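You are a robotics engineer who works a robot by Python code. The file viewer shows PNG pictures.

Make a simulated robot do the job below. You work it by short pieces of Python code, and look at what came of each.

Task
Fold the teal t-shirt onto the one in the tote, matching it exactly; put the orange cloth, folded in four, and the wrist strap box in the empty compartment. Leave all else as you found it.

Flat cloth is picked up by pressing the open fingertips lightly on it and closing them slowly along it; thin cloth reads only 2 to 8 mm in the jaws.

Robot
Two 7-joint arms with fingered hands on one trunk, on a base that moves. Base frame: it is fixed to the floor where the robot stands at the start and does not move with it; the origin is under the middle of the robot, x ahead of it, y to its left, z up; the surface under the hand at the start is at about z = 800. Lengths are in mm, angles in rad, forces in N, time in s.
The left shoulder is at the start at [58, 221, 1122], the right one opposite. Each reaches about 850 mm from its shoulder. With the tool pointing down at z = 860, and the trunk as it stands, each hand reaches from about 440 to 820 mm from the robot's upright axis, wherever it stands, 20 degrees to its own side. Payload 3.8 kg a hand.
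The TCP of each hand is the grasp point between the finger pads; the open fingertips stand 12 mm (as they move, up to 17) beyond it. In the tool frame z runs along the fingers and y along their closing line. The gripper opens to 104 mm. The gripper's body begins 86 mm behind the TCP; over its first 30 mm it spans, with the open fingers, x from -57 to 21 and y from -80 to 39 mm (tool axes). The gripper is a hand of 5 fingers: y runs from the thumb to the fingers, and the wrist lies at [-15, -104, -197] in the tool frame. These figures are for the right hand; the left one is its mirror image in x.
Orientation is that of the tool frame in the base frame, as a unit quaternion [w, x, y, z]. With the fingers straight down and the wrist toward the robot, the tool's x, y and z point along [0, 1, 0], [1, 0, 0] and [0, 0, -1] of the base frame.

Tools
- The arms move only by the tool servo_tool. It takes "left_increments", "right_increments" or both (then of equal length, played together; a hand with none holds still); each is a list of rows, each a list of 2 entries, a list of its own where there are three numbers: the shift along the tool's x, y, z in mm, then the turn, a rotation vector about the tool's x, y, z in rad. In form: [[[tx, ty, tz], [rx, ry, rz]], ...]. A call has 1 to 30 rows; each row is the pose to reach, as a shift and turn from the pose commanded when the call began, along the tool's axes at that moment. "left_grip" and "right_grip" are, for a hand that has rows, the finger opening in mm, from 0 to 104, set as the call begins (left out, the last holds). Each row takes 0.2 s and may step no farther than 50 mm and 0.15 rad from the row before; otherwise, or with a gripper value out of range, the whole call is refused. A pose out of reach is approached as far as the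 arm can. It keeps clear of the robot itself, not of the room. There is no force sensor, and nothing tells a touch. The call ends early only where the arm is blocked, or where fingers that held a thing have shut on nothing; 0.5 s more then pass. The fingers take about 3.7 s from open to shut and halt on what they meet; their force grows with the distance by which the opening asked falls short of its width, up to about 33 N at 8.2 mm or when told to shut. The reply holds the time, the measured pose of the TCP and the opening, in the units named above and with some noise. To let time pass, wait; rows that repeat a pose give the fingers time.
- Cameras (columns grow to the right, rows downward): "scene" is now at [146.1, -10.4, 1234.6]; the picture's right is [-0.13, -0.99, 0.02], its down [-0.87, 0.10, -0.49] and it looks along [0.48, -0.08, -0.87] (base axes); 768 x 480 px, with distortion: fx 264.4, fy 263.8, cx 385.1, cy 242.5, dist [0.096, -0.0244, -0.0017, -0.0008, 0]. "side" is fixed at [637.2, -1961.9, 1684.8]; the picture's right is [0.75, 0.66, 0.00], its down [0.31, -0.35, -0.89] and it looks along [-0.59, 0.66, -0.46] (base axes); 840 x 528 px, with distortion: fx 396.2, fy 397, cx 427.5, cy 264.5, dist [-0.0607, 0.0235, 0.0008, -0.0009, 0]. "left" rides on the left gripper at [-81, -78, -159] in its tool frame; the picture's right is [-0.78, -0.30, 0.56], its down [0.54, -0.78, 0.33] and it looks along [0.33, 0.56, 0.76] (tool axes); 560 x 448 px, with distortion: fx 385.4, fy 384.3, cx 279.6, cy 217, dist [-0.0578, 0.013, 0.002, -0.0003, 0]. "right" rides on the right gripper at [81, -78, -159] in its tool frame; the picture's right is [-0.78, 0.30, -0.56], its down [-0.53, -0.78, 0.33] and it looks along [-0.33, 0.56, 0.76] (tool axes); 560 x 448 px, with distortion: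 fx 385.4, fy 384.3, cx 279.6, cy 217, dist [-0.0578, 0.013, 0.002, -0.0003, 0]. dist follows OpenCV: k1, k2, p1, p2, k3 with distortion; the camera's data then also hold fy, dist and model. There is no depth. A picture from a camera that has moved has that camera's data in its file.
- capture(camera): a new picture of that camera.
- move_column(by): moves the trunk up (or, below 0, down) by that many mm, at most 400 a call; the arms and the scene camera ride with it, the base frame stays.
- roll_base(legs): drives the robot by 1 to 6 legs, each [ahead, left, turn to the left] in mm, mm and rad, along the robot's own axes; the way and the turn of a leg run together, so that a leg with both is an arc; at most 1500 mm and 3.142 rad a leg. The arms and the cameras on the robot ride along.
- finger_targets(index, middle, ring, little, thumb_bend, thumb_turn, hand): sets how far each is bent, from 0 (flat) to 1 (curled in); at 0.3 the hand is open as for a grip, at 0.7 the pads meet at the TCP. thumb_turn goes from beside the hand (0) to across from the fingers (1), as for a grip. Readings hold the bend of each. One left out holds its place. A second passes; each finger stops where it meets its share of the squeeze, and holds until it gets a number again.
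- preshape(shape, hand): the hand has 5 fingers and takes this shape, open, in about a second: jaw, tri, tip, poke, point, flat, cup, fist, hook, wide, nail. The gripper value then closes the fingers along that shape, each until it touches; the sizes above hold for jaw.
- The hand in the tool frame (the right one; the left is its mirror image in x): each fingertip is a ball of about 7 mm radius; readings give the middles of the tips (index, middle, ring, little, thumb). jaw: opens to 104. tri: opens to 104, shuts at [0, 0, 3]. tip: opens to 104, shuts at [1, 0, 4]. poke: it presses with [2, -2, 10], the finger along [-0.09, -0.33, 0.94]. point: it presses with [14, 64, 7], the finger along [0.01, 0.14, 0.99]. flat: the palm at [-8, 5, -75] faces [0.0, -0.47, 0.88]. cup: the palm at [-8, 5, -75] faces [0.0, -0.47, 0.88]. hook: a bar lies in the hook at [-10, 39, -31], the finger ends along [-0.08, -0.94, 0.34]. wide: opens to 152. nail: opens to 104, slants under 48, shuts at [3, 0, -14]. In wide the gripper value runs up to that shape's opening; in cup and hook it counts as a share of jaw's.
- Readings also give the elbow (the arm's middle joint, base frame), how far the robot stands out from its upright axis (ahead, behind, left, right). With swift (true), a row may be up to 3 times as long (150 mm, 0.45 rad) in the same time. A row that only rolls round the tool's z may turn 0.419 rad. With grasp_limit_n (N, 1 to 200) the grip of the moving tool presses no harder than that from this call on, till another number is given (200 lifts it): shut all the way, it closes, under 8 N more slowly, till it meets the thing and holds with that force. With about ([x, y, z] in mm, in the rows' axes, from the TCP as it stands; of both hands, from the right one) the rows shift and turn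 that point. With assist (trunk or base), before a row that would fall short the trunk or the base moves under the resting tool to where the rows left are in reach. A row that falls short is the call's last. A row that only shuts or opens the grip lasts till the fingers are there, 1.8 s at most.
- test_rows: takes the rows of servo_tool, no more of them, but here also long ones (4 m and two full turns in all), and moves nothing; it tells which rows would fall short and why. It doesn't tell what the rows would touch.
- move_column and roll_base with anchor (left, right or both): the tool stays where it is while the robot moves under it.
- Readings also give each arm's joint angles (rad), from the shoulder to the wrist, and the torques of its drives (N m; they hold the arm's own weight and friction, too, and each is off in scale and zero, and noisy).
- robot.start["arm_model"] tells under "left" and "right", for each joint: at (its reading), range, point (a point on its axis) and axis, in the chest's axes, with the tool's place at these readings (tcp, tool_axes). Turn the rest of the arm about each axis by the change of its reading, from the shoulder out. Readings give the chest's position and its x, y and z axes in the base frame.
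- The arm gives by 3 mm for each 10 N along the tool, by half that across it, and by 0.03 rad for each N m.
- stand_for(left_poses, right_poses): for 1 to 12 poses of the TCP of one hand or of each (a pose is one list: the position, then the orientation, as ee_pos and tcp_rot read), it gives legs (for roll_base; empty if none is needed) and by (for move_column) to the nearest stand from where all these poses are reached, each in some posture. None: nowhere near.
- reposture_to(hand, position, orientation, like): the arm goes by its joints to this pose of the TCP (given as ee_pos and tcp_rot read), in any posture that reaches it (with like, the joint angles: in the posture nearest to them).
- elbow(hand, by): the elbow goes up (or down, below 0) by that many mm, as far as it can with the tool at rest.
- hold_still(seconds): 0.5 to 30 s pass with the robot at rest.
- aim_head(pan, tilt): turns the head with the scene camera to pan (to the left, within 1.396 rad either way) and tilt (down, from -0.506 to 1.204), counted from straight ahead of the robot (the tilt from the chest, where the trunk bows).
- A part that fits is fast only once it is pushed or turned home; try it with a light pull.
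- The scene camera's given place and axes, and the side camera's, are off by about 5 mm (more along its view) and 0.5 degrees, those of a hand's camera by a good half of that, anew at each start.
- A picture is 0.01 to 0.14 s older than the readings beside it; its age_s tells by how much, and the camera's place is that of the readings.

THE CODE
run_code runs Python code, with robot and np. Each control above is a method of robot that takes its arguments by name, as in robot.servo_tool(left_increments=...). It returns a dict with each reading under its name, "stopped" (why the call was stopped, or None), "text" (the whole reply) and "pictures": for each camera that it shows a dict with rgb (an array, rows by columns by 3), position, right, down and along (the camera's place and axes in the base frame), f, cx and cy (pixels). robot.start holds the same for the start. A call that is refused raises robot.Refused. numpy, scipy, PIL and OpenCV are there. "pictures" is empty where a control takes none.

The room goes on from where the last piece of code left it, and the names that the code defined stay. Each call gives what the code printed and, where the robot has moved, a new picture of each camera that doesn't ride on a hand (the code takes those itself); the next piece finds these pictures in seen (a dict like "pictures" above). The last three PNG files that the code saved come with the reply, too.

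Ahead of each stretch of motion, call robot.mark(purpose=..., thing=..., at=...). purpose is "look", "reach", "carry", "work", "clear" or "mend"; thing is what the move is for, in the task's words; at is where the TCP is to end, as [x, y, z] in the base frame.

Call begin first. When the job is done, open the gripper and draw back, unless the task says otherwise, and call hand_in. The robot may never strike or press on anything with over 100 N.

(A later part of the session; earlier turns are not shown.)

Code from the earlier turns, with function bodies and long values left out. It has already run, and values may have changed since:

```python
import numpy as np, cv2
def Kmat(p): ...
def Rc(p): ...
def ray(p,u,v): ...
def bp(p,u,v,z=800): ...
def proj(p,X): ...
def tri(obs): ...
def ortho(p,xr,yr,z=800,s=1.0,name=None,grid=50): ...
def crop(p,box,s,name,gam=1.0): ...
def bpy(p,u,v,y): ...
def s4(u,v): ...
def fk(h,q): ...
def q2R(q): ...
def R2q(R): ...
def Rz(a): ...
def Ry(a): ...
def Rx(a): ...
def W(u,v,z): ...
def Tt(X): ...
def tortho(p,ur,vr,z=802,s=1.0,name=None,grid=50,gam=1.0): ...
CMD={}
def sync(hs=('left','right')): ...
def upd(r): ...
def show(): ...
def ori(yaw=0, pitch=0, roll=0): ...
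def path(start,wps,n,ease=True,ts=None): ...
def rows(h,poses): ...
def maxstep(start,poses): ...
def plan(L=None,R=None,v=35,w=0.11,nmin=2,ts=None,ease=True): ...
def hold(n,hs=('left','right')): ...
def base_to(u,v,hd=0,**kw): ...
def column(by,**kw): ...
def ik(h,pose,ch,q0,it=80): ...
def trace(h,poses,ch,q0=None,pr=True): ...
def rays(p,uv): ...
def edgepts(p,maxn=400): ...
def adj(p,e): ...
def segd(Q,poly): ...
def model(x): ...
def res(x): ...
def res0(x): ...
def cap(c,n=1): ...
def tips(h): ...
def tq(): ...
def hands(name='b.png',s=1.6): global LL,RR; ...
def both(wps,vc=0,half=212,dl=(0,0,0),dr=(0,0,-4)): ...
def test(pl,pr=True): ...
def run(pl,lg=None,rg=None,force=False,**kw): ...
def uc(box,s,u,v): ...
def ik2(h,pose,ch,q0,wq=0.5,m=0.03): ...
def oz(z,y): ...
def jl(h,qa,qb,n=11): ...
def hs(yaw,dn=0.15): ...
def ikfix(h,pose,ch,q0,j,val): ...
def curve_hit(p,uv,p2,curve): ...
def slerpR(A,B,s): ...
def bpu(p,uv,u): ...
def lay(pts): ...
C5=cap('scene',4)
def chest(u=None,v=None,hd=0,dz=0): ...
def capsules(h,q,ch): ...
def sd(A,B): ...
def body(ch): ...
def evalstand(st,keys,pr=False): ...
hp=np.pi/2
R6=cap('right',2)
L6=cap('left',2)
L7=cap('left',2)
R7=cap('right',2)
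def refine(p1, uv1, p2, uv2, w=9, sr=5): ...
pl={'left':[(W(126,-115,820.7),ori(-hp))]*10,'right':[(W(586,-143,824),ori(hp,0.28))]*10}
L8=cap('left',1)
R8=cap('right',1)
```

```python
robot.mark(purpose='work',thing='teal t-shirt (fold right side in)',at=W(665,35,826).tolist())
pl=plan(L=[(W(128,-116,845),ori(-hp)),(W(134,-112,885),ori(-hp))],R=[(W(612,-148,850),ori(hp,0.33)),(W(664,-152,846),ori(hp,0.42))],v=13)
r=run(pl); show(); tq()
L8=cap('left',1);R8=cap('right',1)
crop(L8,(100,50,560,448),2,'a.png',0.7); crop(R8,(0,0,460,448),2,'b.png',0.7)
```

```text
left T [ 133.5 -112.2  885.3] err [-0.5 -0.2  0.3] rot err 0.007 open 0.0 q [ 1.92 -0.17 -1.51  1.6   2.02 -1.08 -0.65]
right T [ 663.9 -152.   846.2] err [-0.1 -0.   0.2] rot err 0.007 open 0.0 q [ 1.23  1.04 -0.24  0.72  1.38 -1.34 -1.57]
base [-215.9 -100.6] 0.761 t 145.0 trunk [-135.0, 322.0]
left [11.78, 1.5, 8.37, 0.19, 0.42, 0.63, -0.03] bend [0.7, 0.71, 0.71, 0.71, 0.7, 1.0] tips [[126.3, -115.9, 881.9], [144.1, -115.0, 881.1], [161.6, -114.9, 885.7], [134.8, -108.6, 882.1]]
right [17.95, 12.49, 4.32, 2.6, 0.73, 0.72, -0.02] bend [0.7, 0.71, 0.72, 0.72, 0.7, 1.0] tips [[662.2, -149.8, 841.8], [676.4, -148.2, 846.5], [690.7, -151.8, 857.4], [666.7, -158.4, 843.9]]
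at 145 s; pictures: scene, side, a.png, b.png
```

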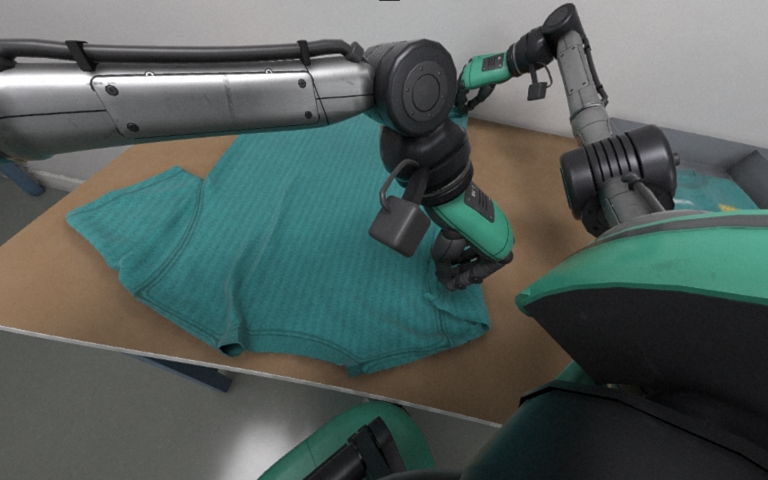

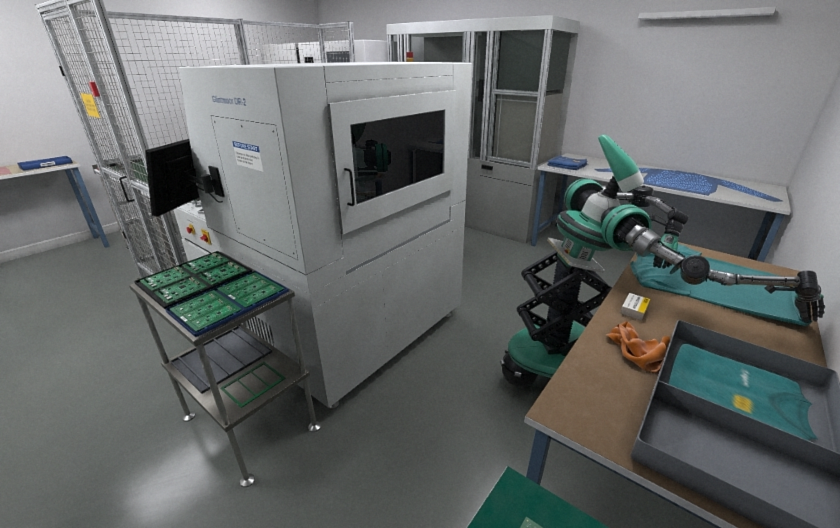

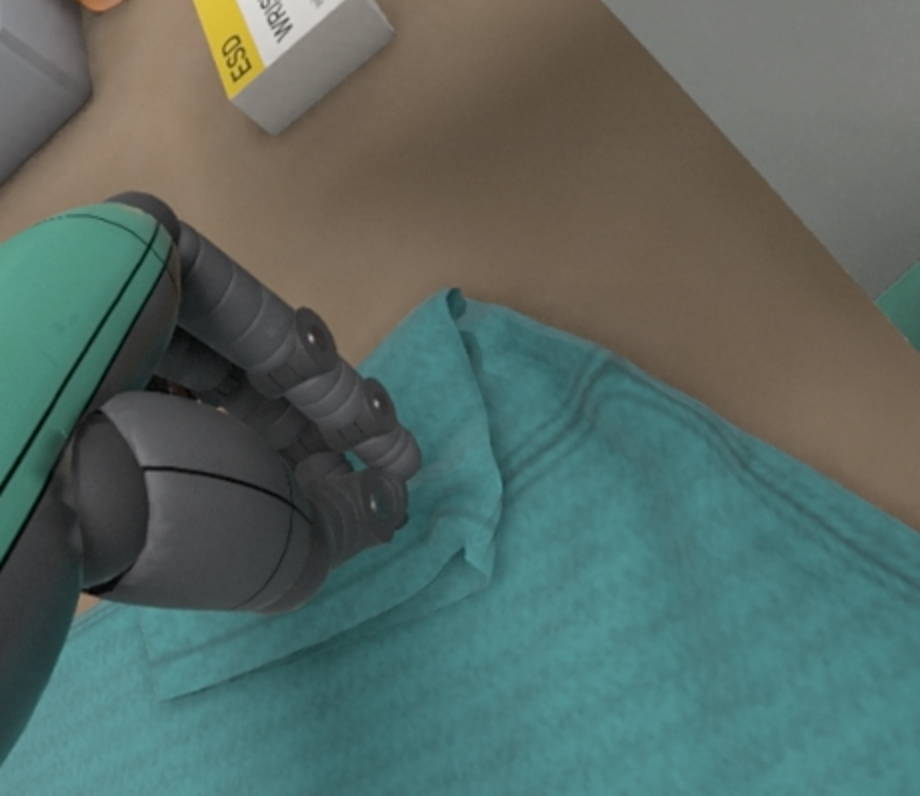

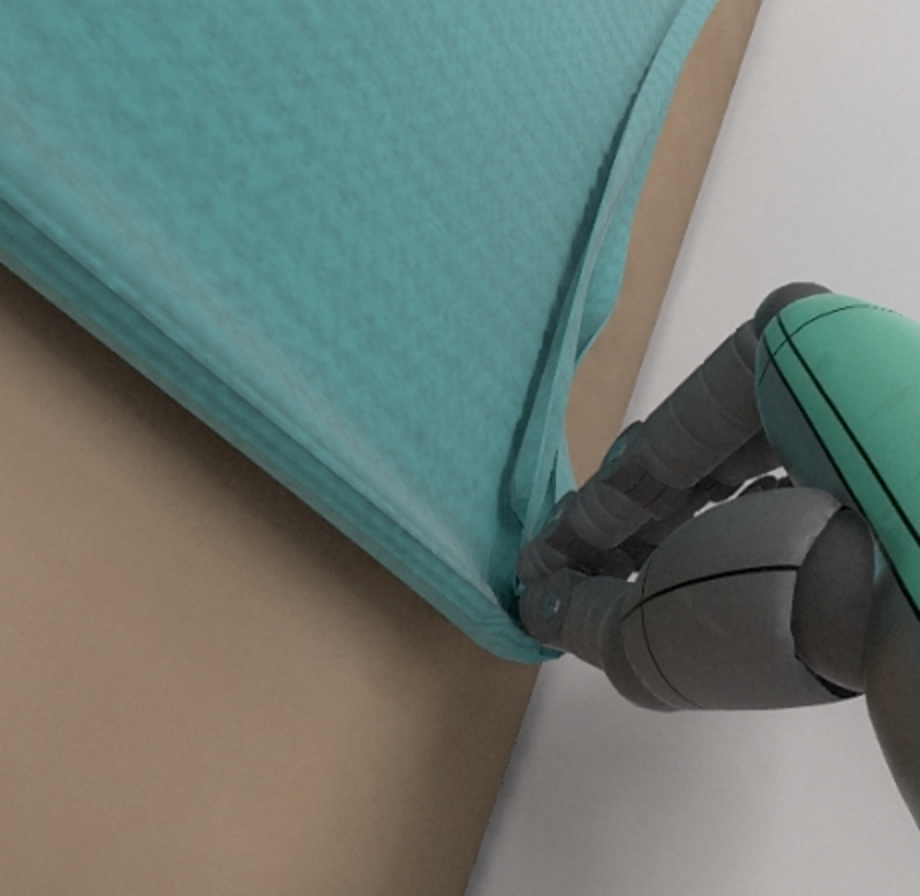

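```python
C=cap('scene',2); tortho(C,(-50,750),(-400,520),805,1.3,'a.png')
tortho(R8,(450,730),(-220,340),806,2.2,'b.png',gam=0.7)
tortho(L8,(20,330),(-250,60),812,3,'c.png',gam=0.7)
```

```text
at 145 s; pictures: a.png, b.png, c.png
```

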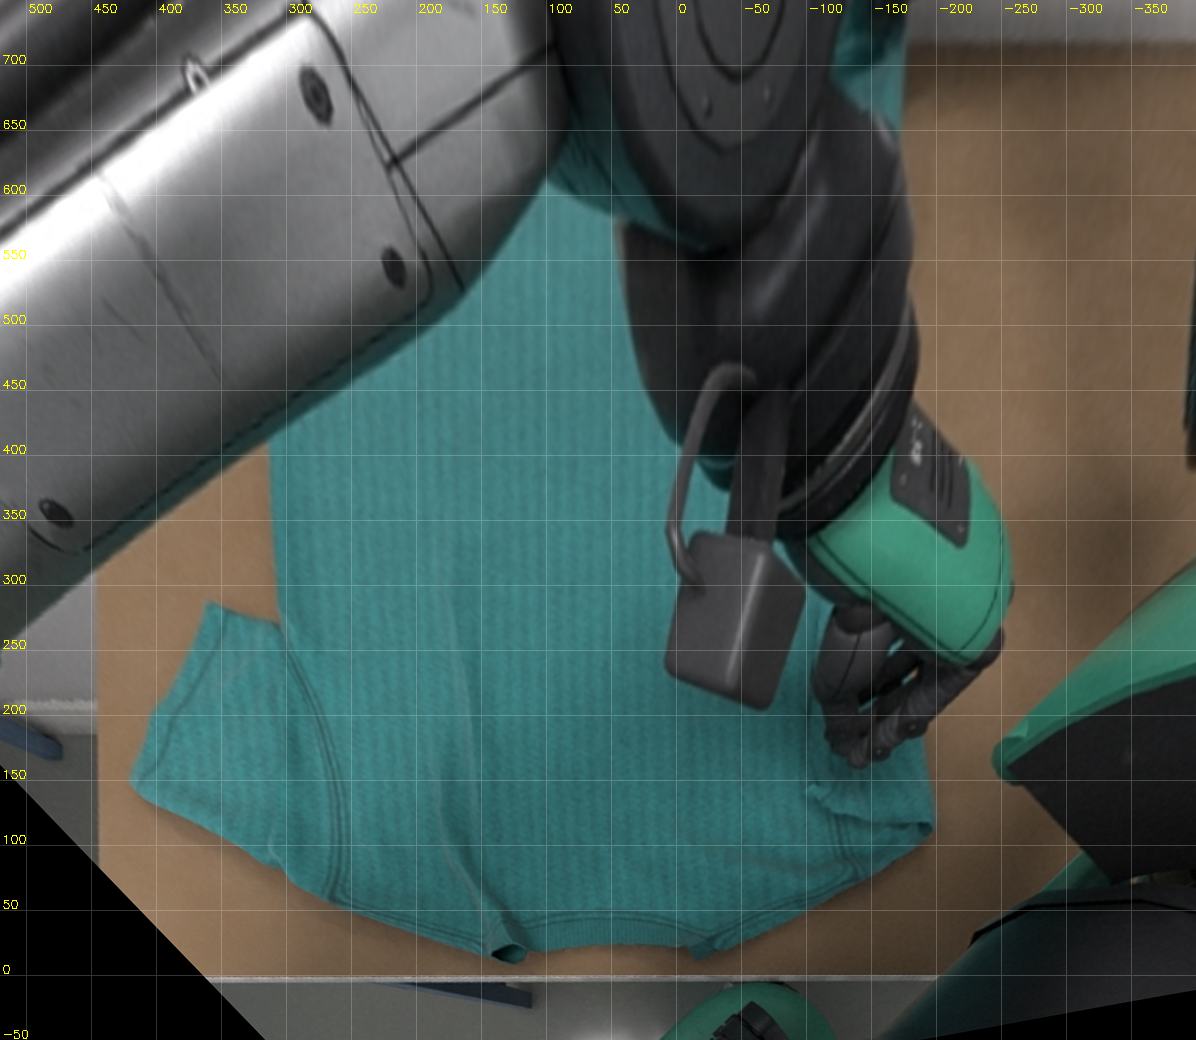

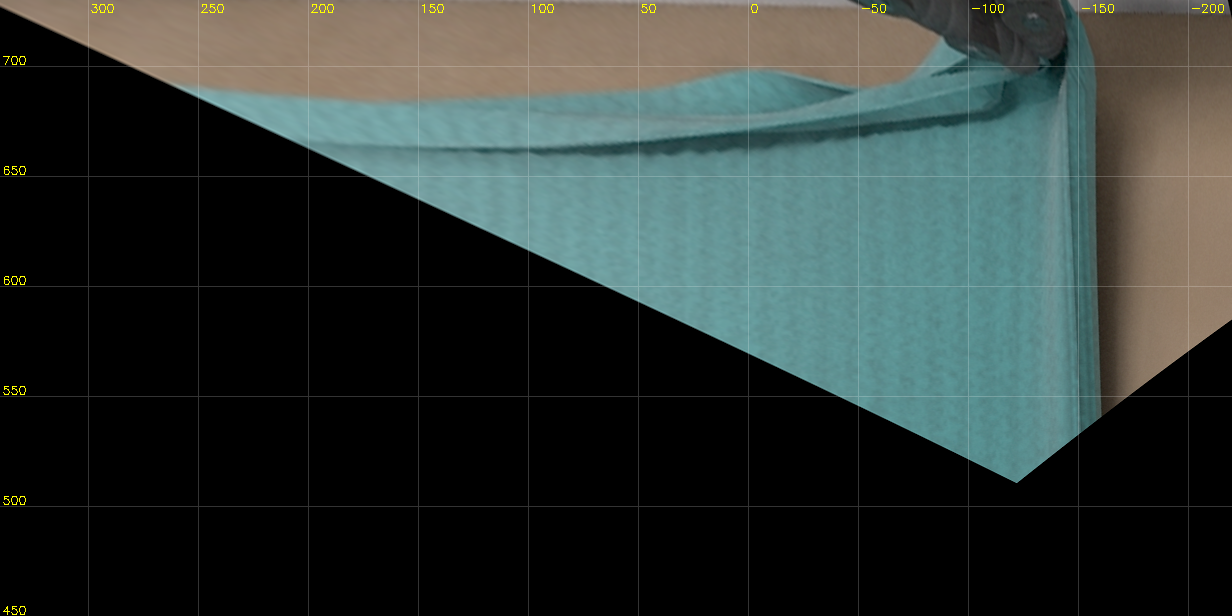

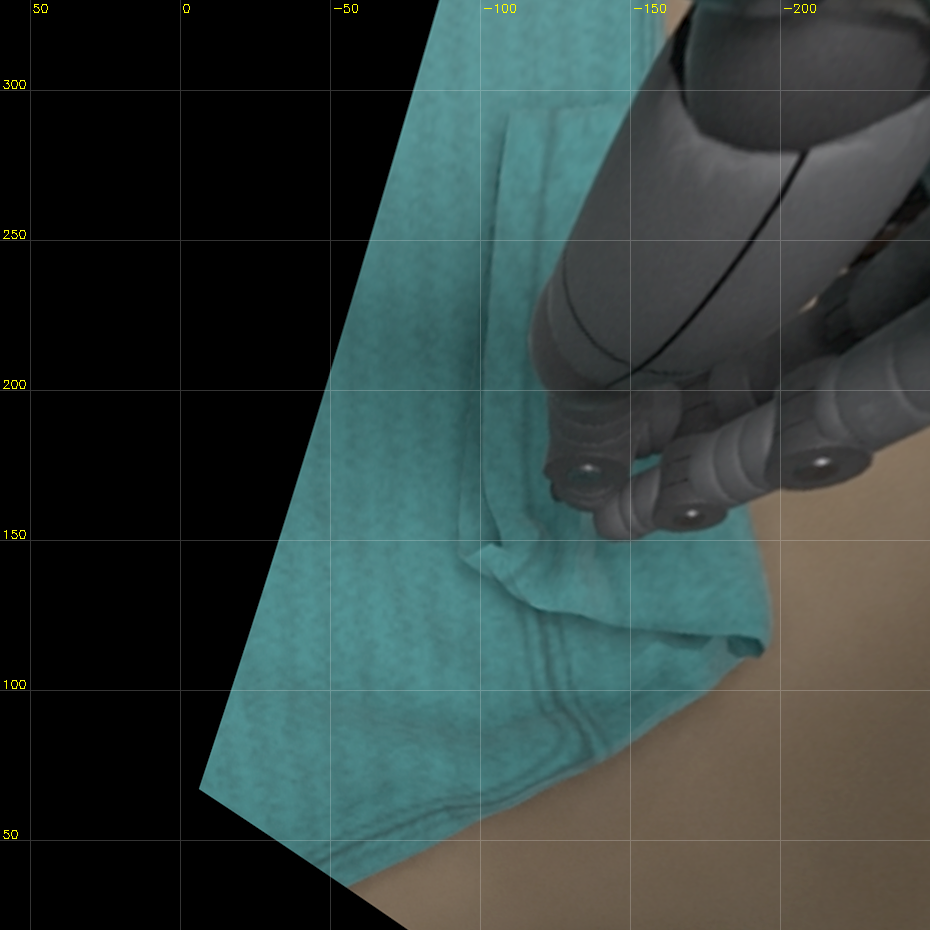

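```python
robot.mark(purpose='mend',thing='teal t-shirt (right sleeve)',at=W(166,-135,818).tolist())
pl=plan(L=[(W(158,-130,868),ori(-hp)),(W(166,-134,840),ori(-hp))],R=[(W(659,-150,846),ori(hp,0.42))],v=8,nmin=9)
r=run(pl,lg=54); 
pl=plan(L=[(W(166,-134,817.5),ori(-hp))],v=8); r=run(pl); show(); tq()
L8=cap('left',1); crop(L8,(200,150,500,448),2.5,'a.png',0.7)
```

```text
left T [ 165.9 -134.3  818.3] err [-0.1 -0.3  0.8] rot err 0.007 open 54.0 q [ 1.78 -0.3  -1.61  1.4   1.94 -1.04 -0.75]
right T [ 659.2 -150.3  846.7] err [ 0.2 -0.3  0.7] rot err 0.007 open 0.0 q [ 1.18  1.05 -0.23  0.77  1.39 -1.33 -1.54]
base [-215.9 -100.6] 0.761 t 149.6 trunk [-135.0, 322.0]
left [11.98, 0.05, 8.18, 0.96, 0.38, 0.53, -0.02] bend [0.49, 0.49, 0.49, 0.5, 0.5, 1.0] tips [[159.8, -167.3, 814.4], [177.5, -168.6, 814.4], [192.8, -169.5, 818.6], [165.5, -98.9, 815.1]]
right [17.66, 12.76, 4.41, 2.82, 0.78, 0.53, -0.05] bend [0.7, 0.71, 0.72, 0.72, 0.7, 1.0] tips [[657.5, -148.1, 842.3], [671.7, -146.4, 847.1], [686.0, -150.1, 857.9], [662.0, -156.7, 844.4]]
at 150 s; pictures: scene, side, a.png
```

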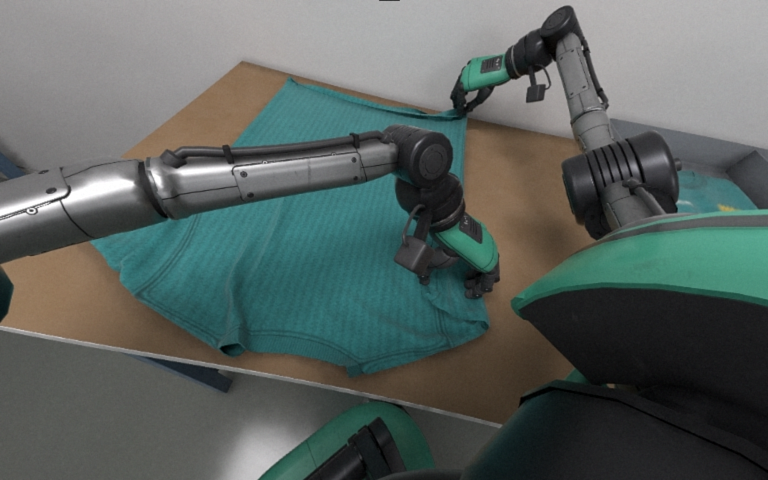

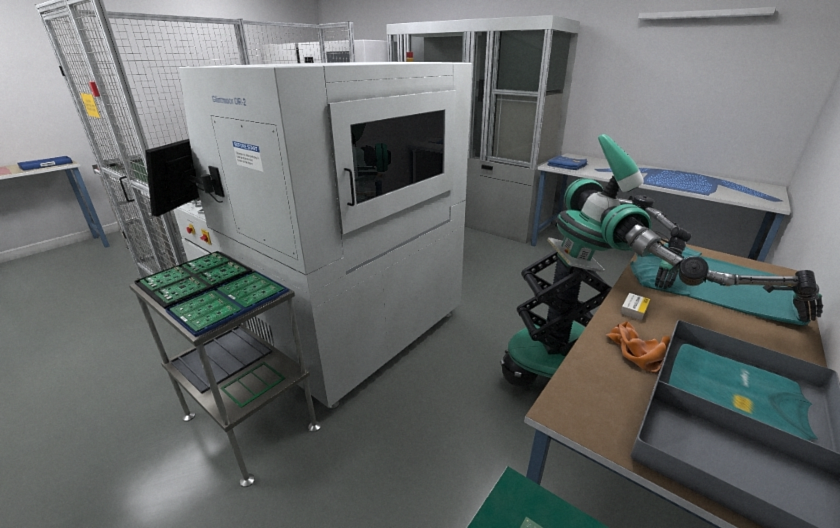

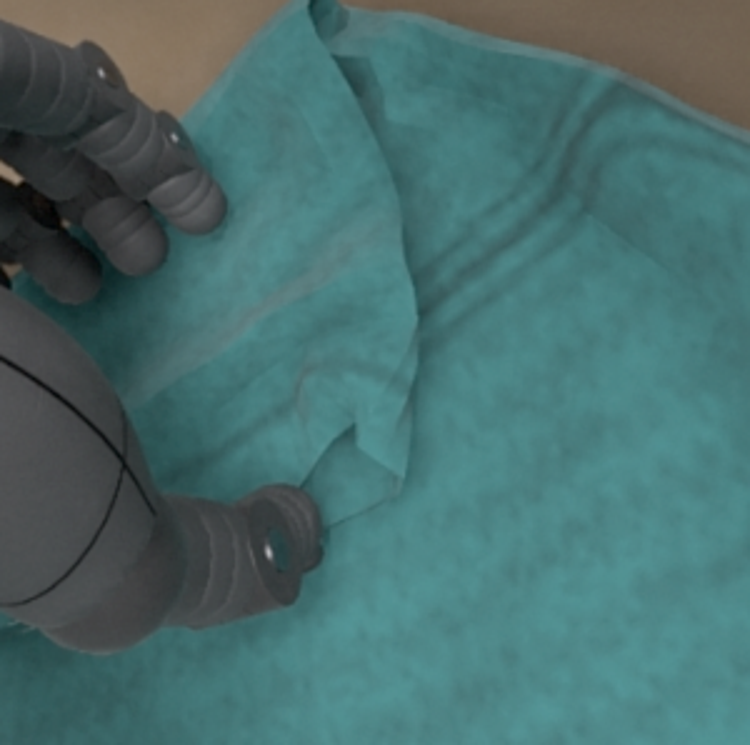

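```python
pl={'left':[(W(166,-134,815.3),ori(-hp))]*12}
r=run(pl,lg=0,grasp_limit_n=16); show(); tq()
L8=cap('left',1); crop(L8,(200,150,500,448),2.5,'a.png',0.7)
pl=plan(L=[(W(166,-134,840),ori(-hp)),(W(168,-126,875),ori(-hp))],v=12); r=run(pl); tq()
L9=cap('left',1); crop(L9,(100,50,560,448),2,'b.png',0.7)
```

```text
left T [ 166.2 -134.6  817.7] err [ 0.2 -0.6  2.4] rot err 0.005 open 0.0 q [ 1.78 -0.3  -1.61  1.4   1.94 -1.03 -0.75]
right T [ 659.2 -150.   847. ] err [ 0.2 -0.   1. ] rot err 0.007 open 0.0 q [ 1.18  1.05 -0.23  0.77  1.39 -1.33 -1.54]
base [-215.9 -100.5] 0.761 t 152.5 trunk [-135.0, 322.0]
left [11.06, -0.88, 5.63, 0.46, 0.24, -0.08, -0.05] bend [0.68, 0.71, 0.71, 0.72, 0.7, 1.0] tips [[157.4, -137.9, 813.4], [176.4, -138.7, 813.4], [193.9, -135.7, 817.6], [164.9, -123.7, 813.2]]
right [18.14, 13.24, 4.25, 2.37, 0.78, 0.51, -0.07] bend [0.7, 0.71, 0.72, 0.72, 0.7, 1.0] tips [[657.5, -147.8, 842.6], [671.7, -146.1, 847.4], [686.0, -149.8, 858.2], [662.0, -156.4, 844.7]]
left [12.0, 0.37, 8.04, 0.23, 0.6, 0.57, -0.04] bend [0.69, 0.7, 0.71, 0.72, 0.7, 1.0] tips [[160.0, -130.4, 870.9], [178.2, -130.3, 870.1], [196.3, -127.5, 875.2], [168.3, -115.0, 871.5]]
right [17.84, 13.18, 4.32, 2.76, 0.75, 0.52, -0.03] bend [0.7, 0.71, 0.72, 0.72, 0.7, 1.0] tips [[657.6, -147.8, 842.2], [671.8, -146.1, 847.0], [686.1, -149.8, 857.8], [662.1, -156.4, 844.3]]
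at 155 s; pictures: scene, side, a.png, b.png
```

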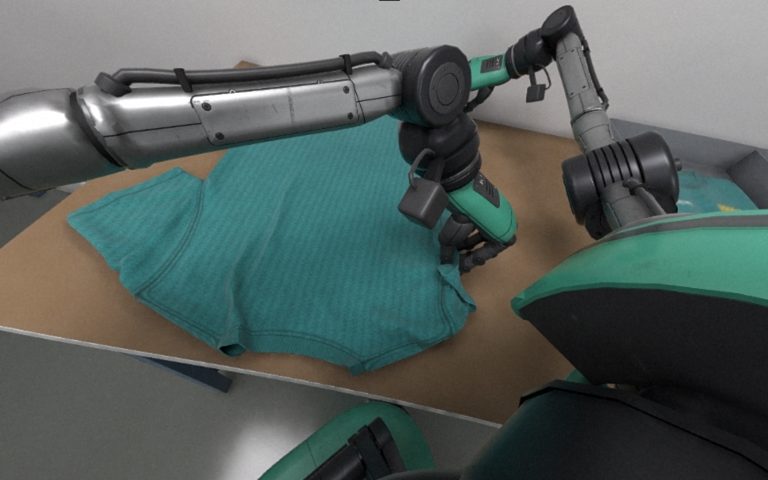

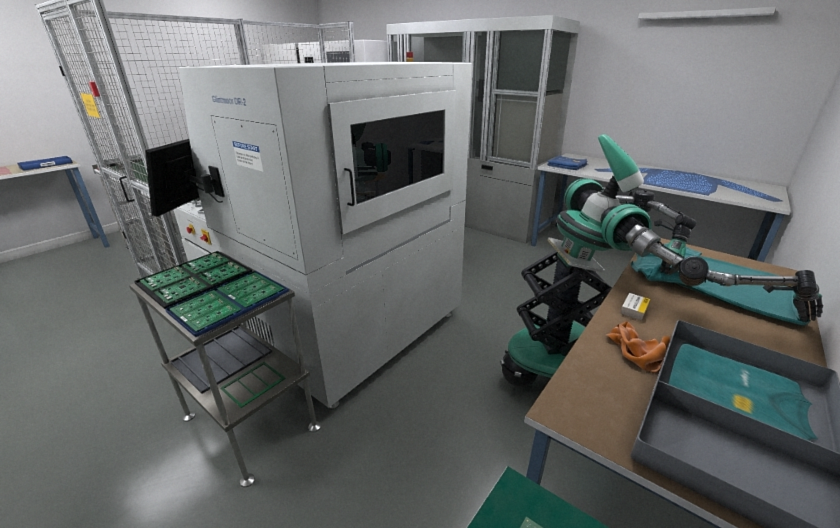

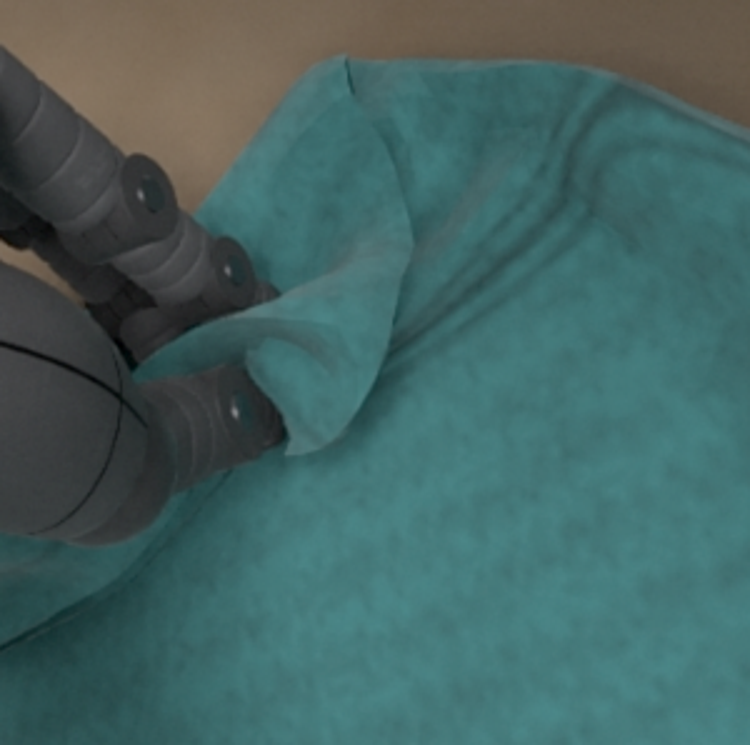

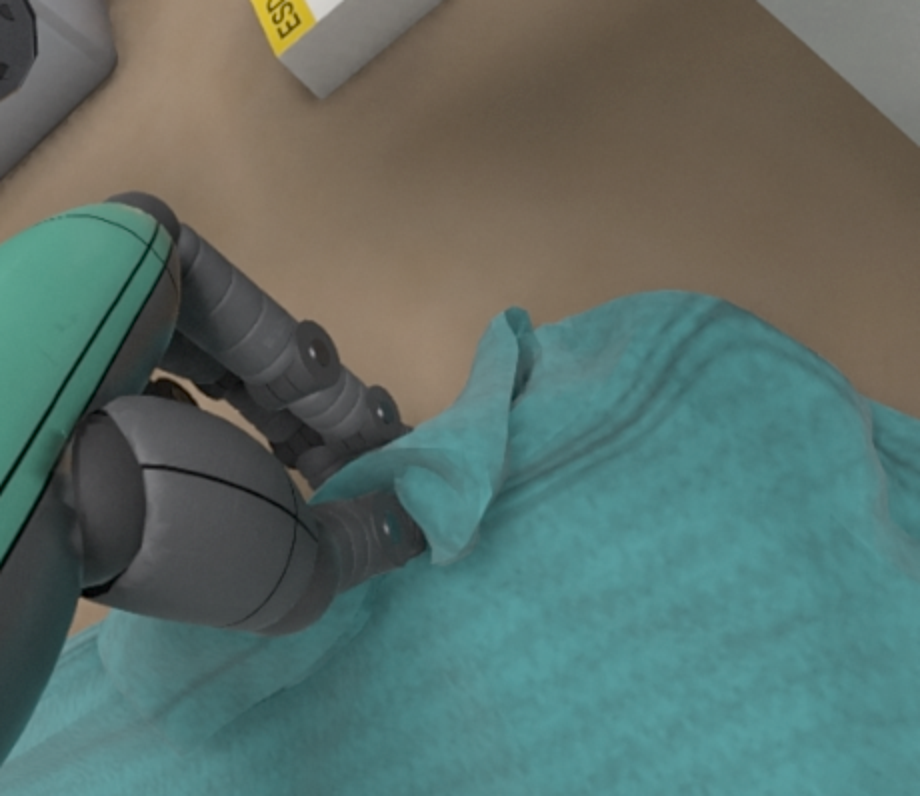

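```python
pl=plan(L=[(W(166,-136,822),ori(-hp))],v=14); r=run(pl)
pl={'left':[(W(166,-136,822),ori(-hp))]*4+path(CMD['left'],[(W(166,-136,834),ori(-hp))],3)}
r=run(pl,lg=18); tq()
L9=cap('left',2); crop(L9,(200,150,500,448),3,'b.png',0.7)
C=cap('scene',2); crop(C,(380,200,520,380),6,'a.png',0.7)
```

```text
left [11.33, -0.77, 7.97, 0.34, 0.6, 0.6, -0.04] bend [0.65, 0.64, 0.67, 0.67, 0.66, 1.0] tips [[158.5, -151.0, 829.9], [176.8, -151.5, 830.0], [193.6, -147.1, 834.2], [165.6, -125.3, 831.5]]
right [18.78, 13.5, 4.33, 2.58, 0.77, 0.5, -0.05] bend [0.7, 0.71, 0.72, 0.72, 0.7, 1.0] tips [[657.6, -147.8, 842.2], [671.8, -146.1, 847.0], [686.1, -149.8, 857.8], [662.1, -156.4, 844.3]]
at 159 s; pictures: scene, side, b.png, a.png
```

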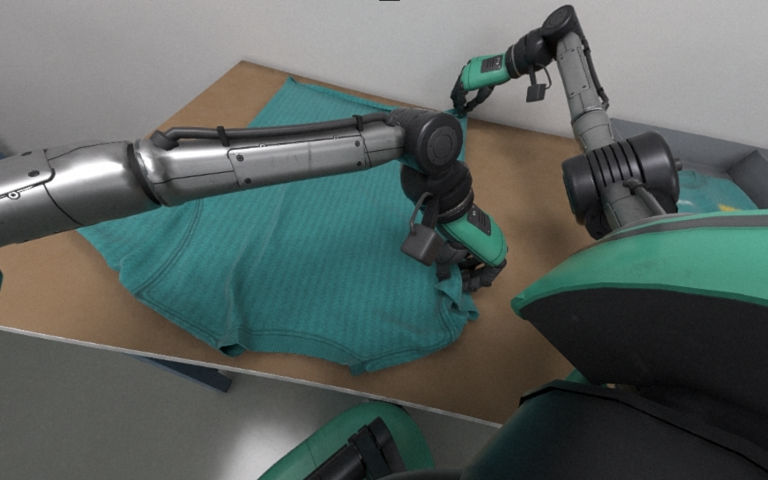

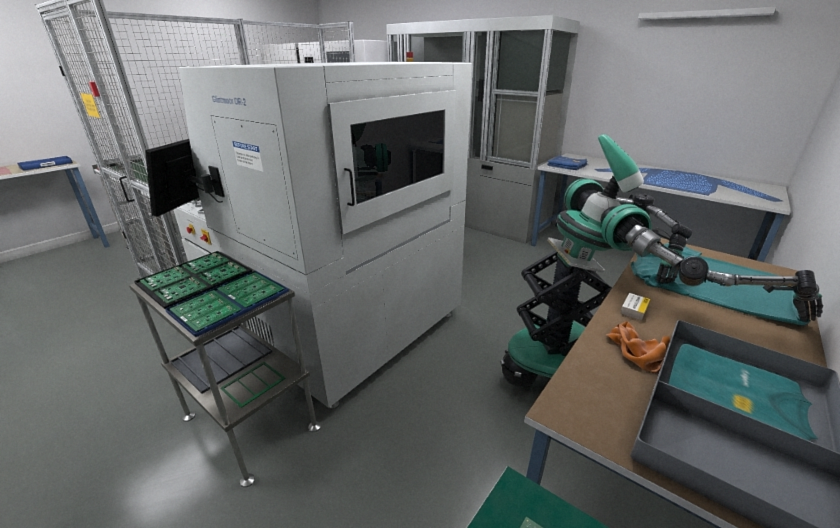

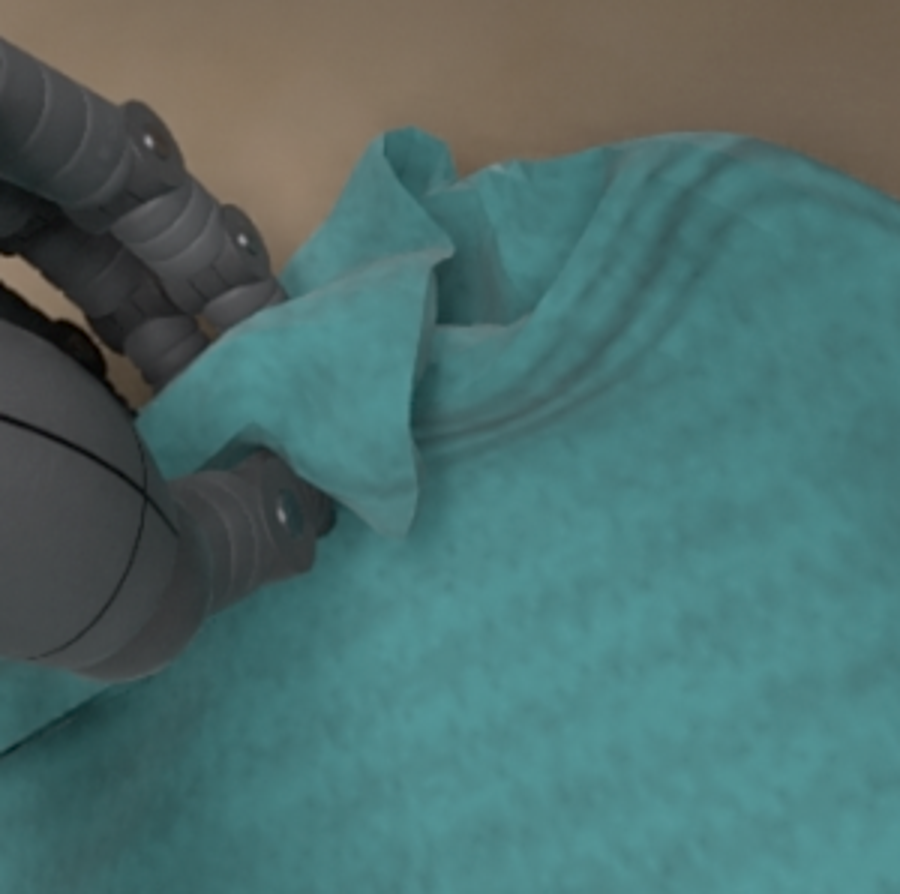

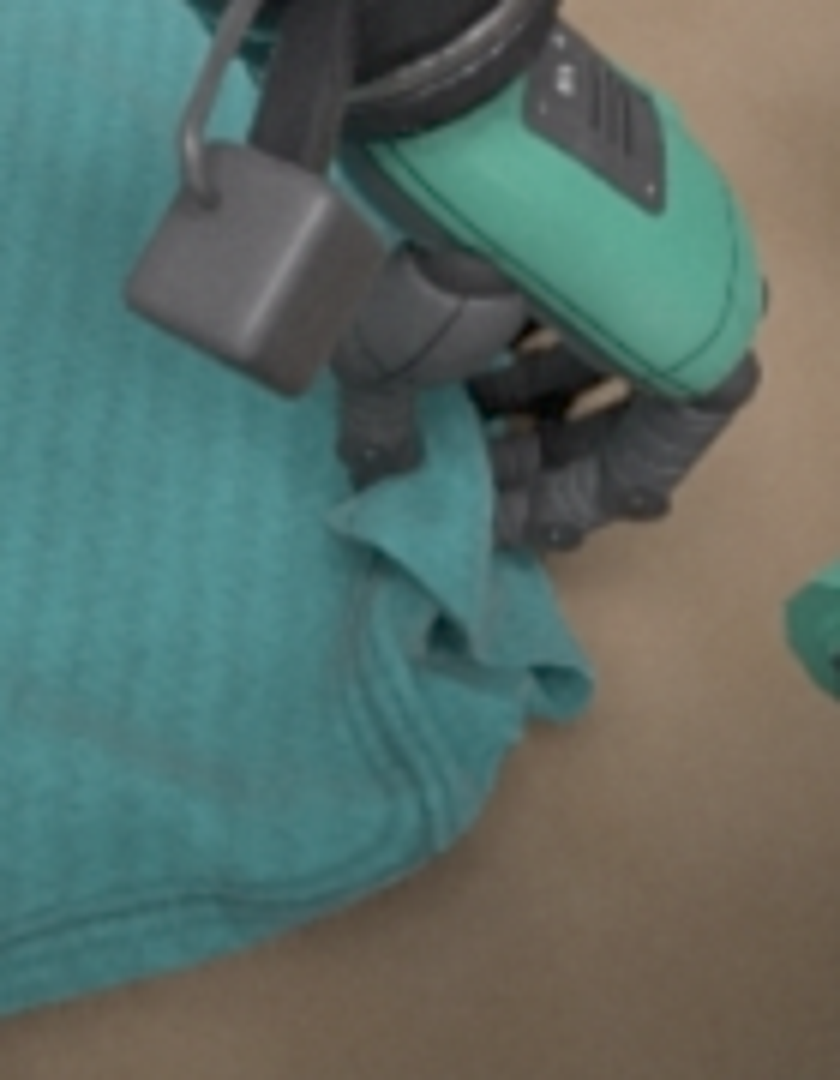

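```python
pl={'left':[(W(166,-136,834),ori(-hp))]*3+path(CMD['left'],[(W(160,-132,846),ori(-hp))],3)}
r=run(pl,lg=40); tq()
L9=cap('left',2); crop(L9,(200,150,500,448),3,'b.png',0.7)
C=cap('scene',3); crop(C,(380,200,520,380),6,'a.png',0.7)
S=cap('side',3); crop(S,(625,225,715,305),10,'c.png',0.7)
```

```text
left [11.74, -0.21, 8.55, 0.76, 0.6, 0.5, -0.1] bend [0.55, 0.55, 0.55, 0.54, 0.54, 1.0] tips [[153.1, -158.3, 842.2], [170.4, -158.5, 842.0], [188.2, -158.0, 846.3], [160.3, -104.6, 843.4]]
right [17.76, 12.95, 4.15, 2.47, 0.75, 0.57, -0.01] bend [0.7, 0.71, 0.72, 0.72, 0.7, 1.0] tips [[657.5, -147.8, 842.2], [671.7, -146.1, 847.0], [686.0, -149.8, 857.8], [662.0, -156.4, 844.3]]
at 162 s; pictures: scene, side, b.png, a.png, c.png
```

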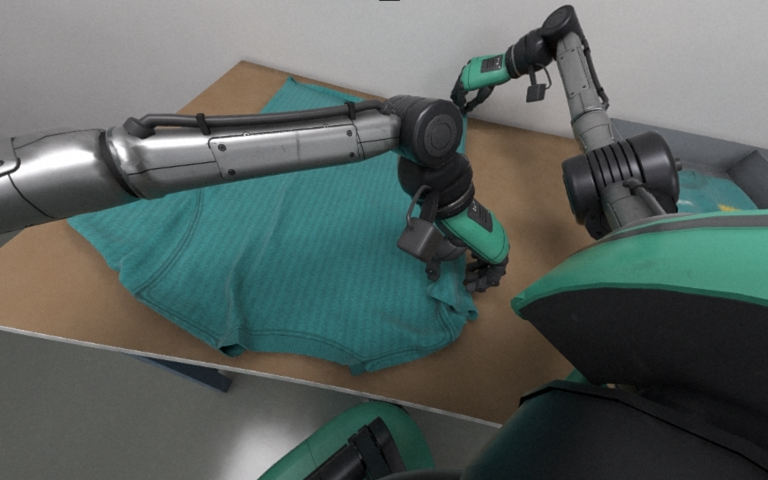

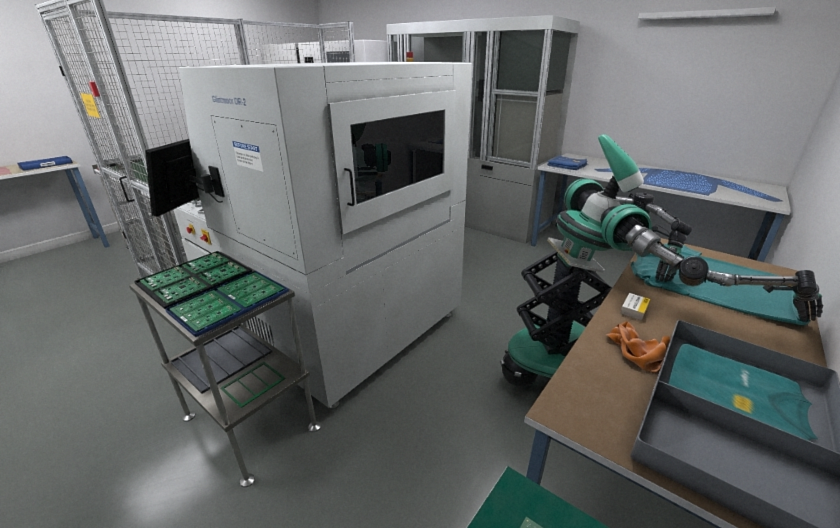

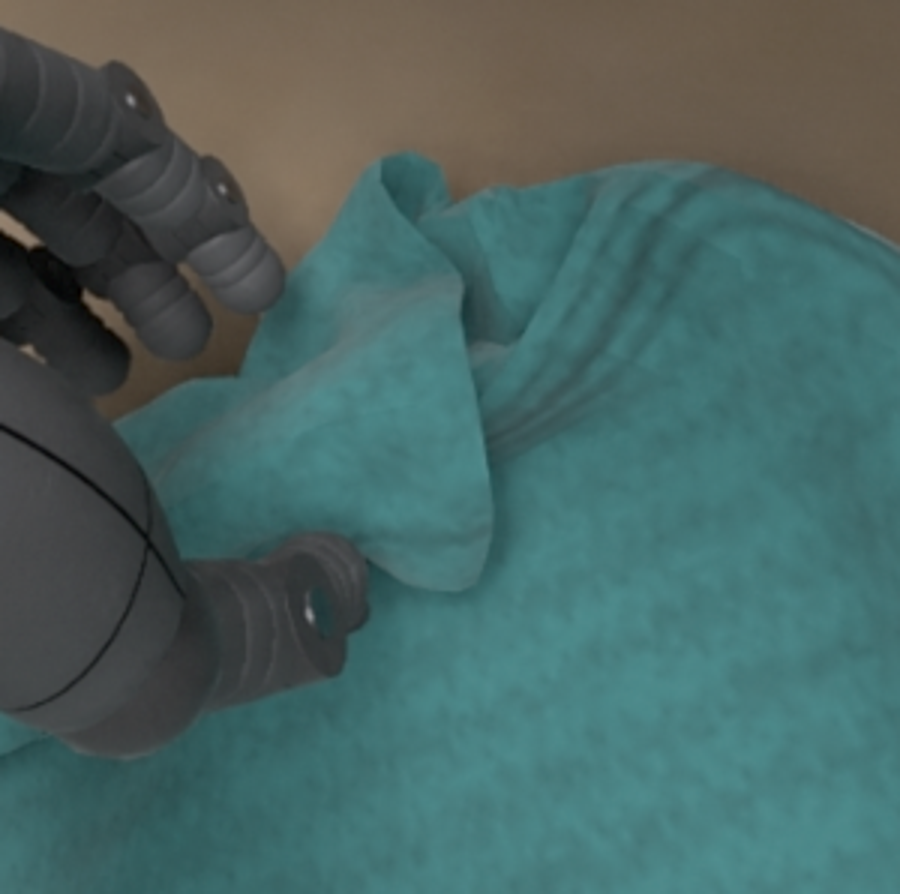

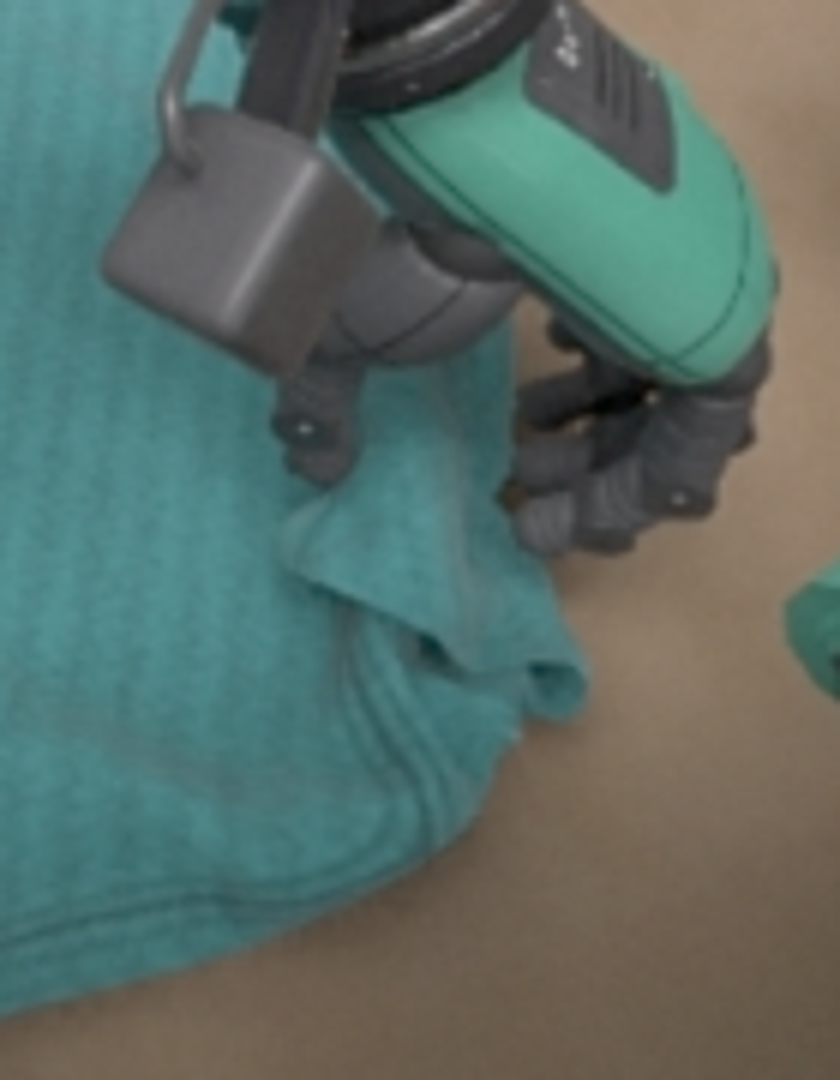

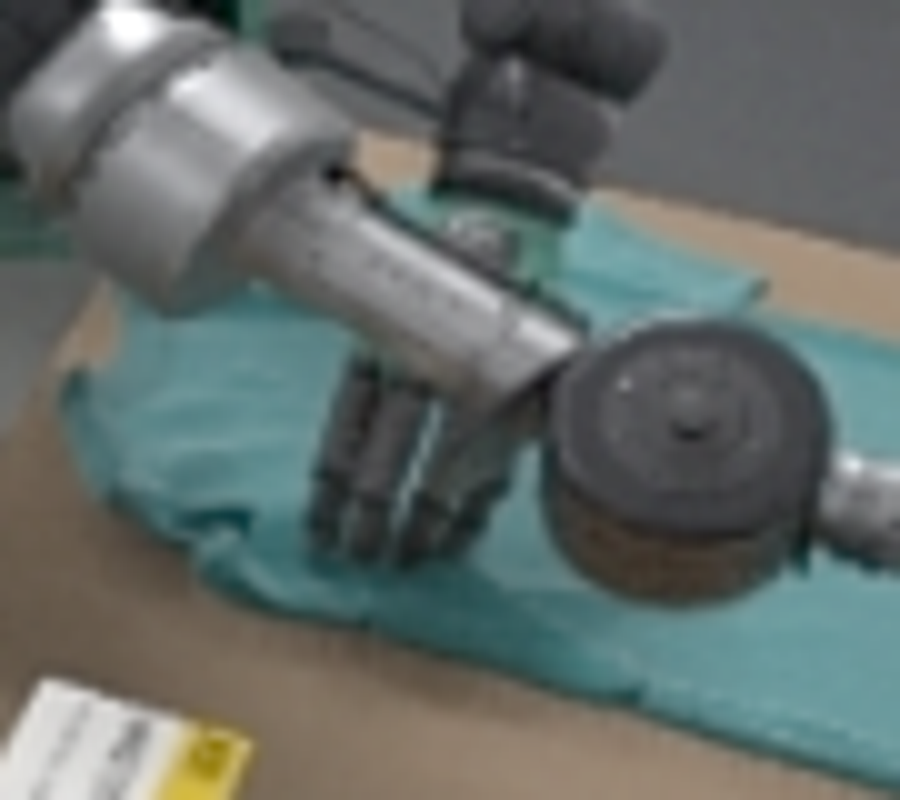

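```python
for nm,a,b in[('tip',(472,588),(283,545)),('top seam at band',(492,520),(312,583)),('ridge end',(462,285),(470,668)),('loop',(405,153),(585,690)),('cuff by thumb',(372,562),(335,492)),('inner ridge',(485,345),(420,655))]:
    X,rs=tri([(L9,*uc((200,150),3,*a)),(C,*uc((380,200),6,*b))]); print(nm,Tt(X).round(),np.round(rs,1))
pl=plan(L=[(W(146,-106,838),ori(-hp,0,-0.7))],v=10,w=0.1); test(pl)
```

```text
tip [ 158. -105.  791.] [2. 2.]
top seam at band [ 149. -114.  789.] [1.5 1.5]
ridge end [ 132. -156.  796.] [0.2 0.2]
loop [ 127. -179.  811.] [0.6 0.6]
cuff by thumb [ 172. -115.  800.] [2.2 2.2]
inner ridge [ 135. -144.  792.] [0.4 0.4]
test(9 rows): ['every row is in reach']
at 162 s; pictures: scene, side
```

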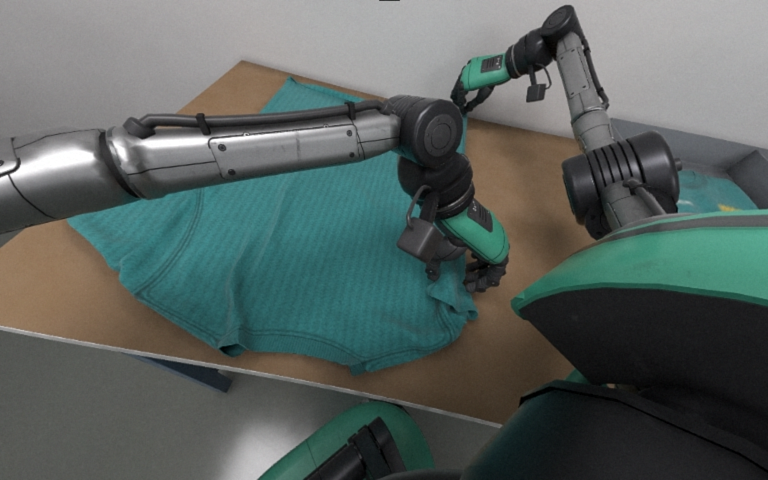

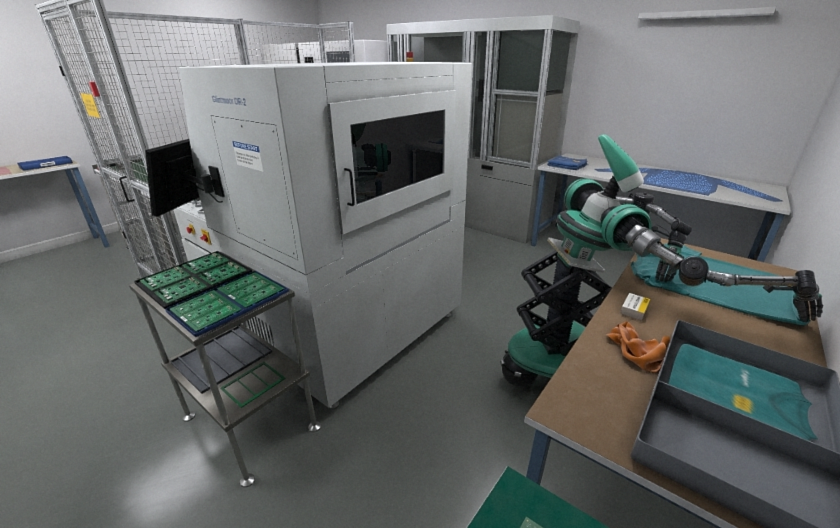

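```python
pl=plan(L=[(W(150,-105,858),ori(-hp,0,-0.3)),(W(147,-78,846),ori(-hp,0,-0.7))],v=10,w=0.1); r=run(pl,lg=30); tq()
L10=cap('left',2); crop(L10,(200,150,500,448),3,'b.png',0.7)
C=cap('scene',2); crop(C,(380,200,520,380),6,'a.png',0.7)
```

```text
left [12.94, -3.84, 7.56, 3.53, 1.12, 0.29, -0.05] bend [0.58, 0.58, 0.58, 0.58, 0.58, 1.0] tips [[141.5, -96.8, 857.9], [157.1, -96.5, 857.5], [174.8, -95.1, 861.1], [147.7, -61.3, 830.0]]
right [18.03, 13.21, 4.27, 2.87, 0.79, 0.57, -0.02] bend [0.7, 0.71, 0.72, 0.72, 0.7, 1.0] tips [[657.5, -147.8, 842.3], [671.7, -146.1, 847.1], [686.0, -149.8, 857.9], [663.4, -155.8, 845.8]]
at 164 s; pictures: scene, side, b.png, a.png
```

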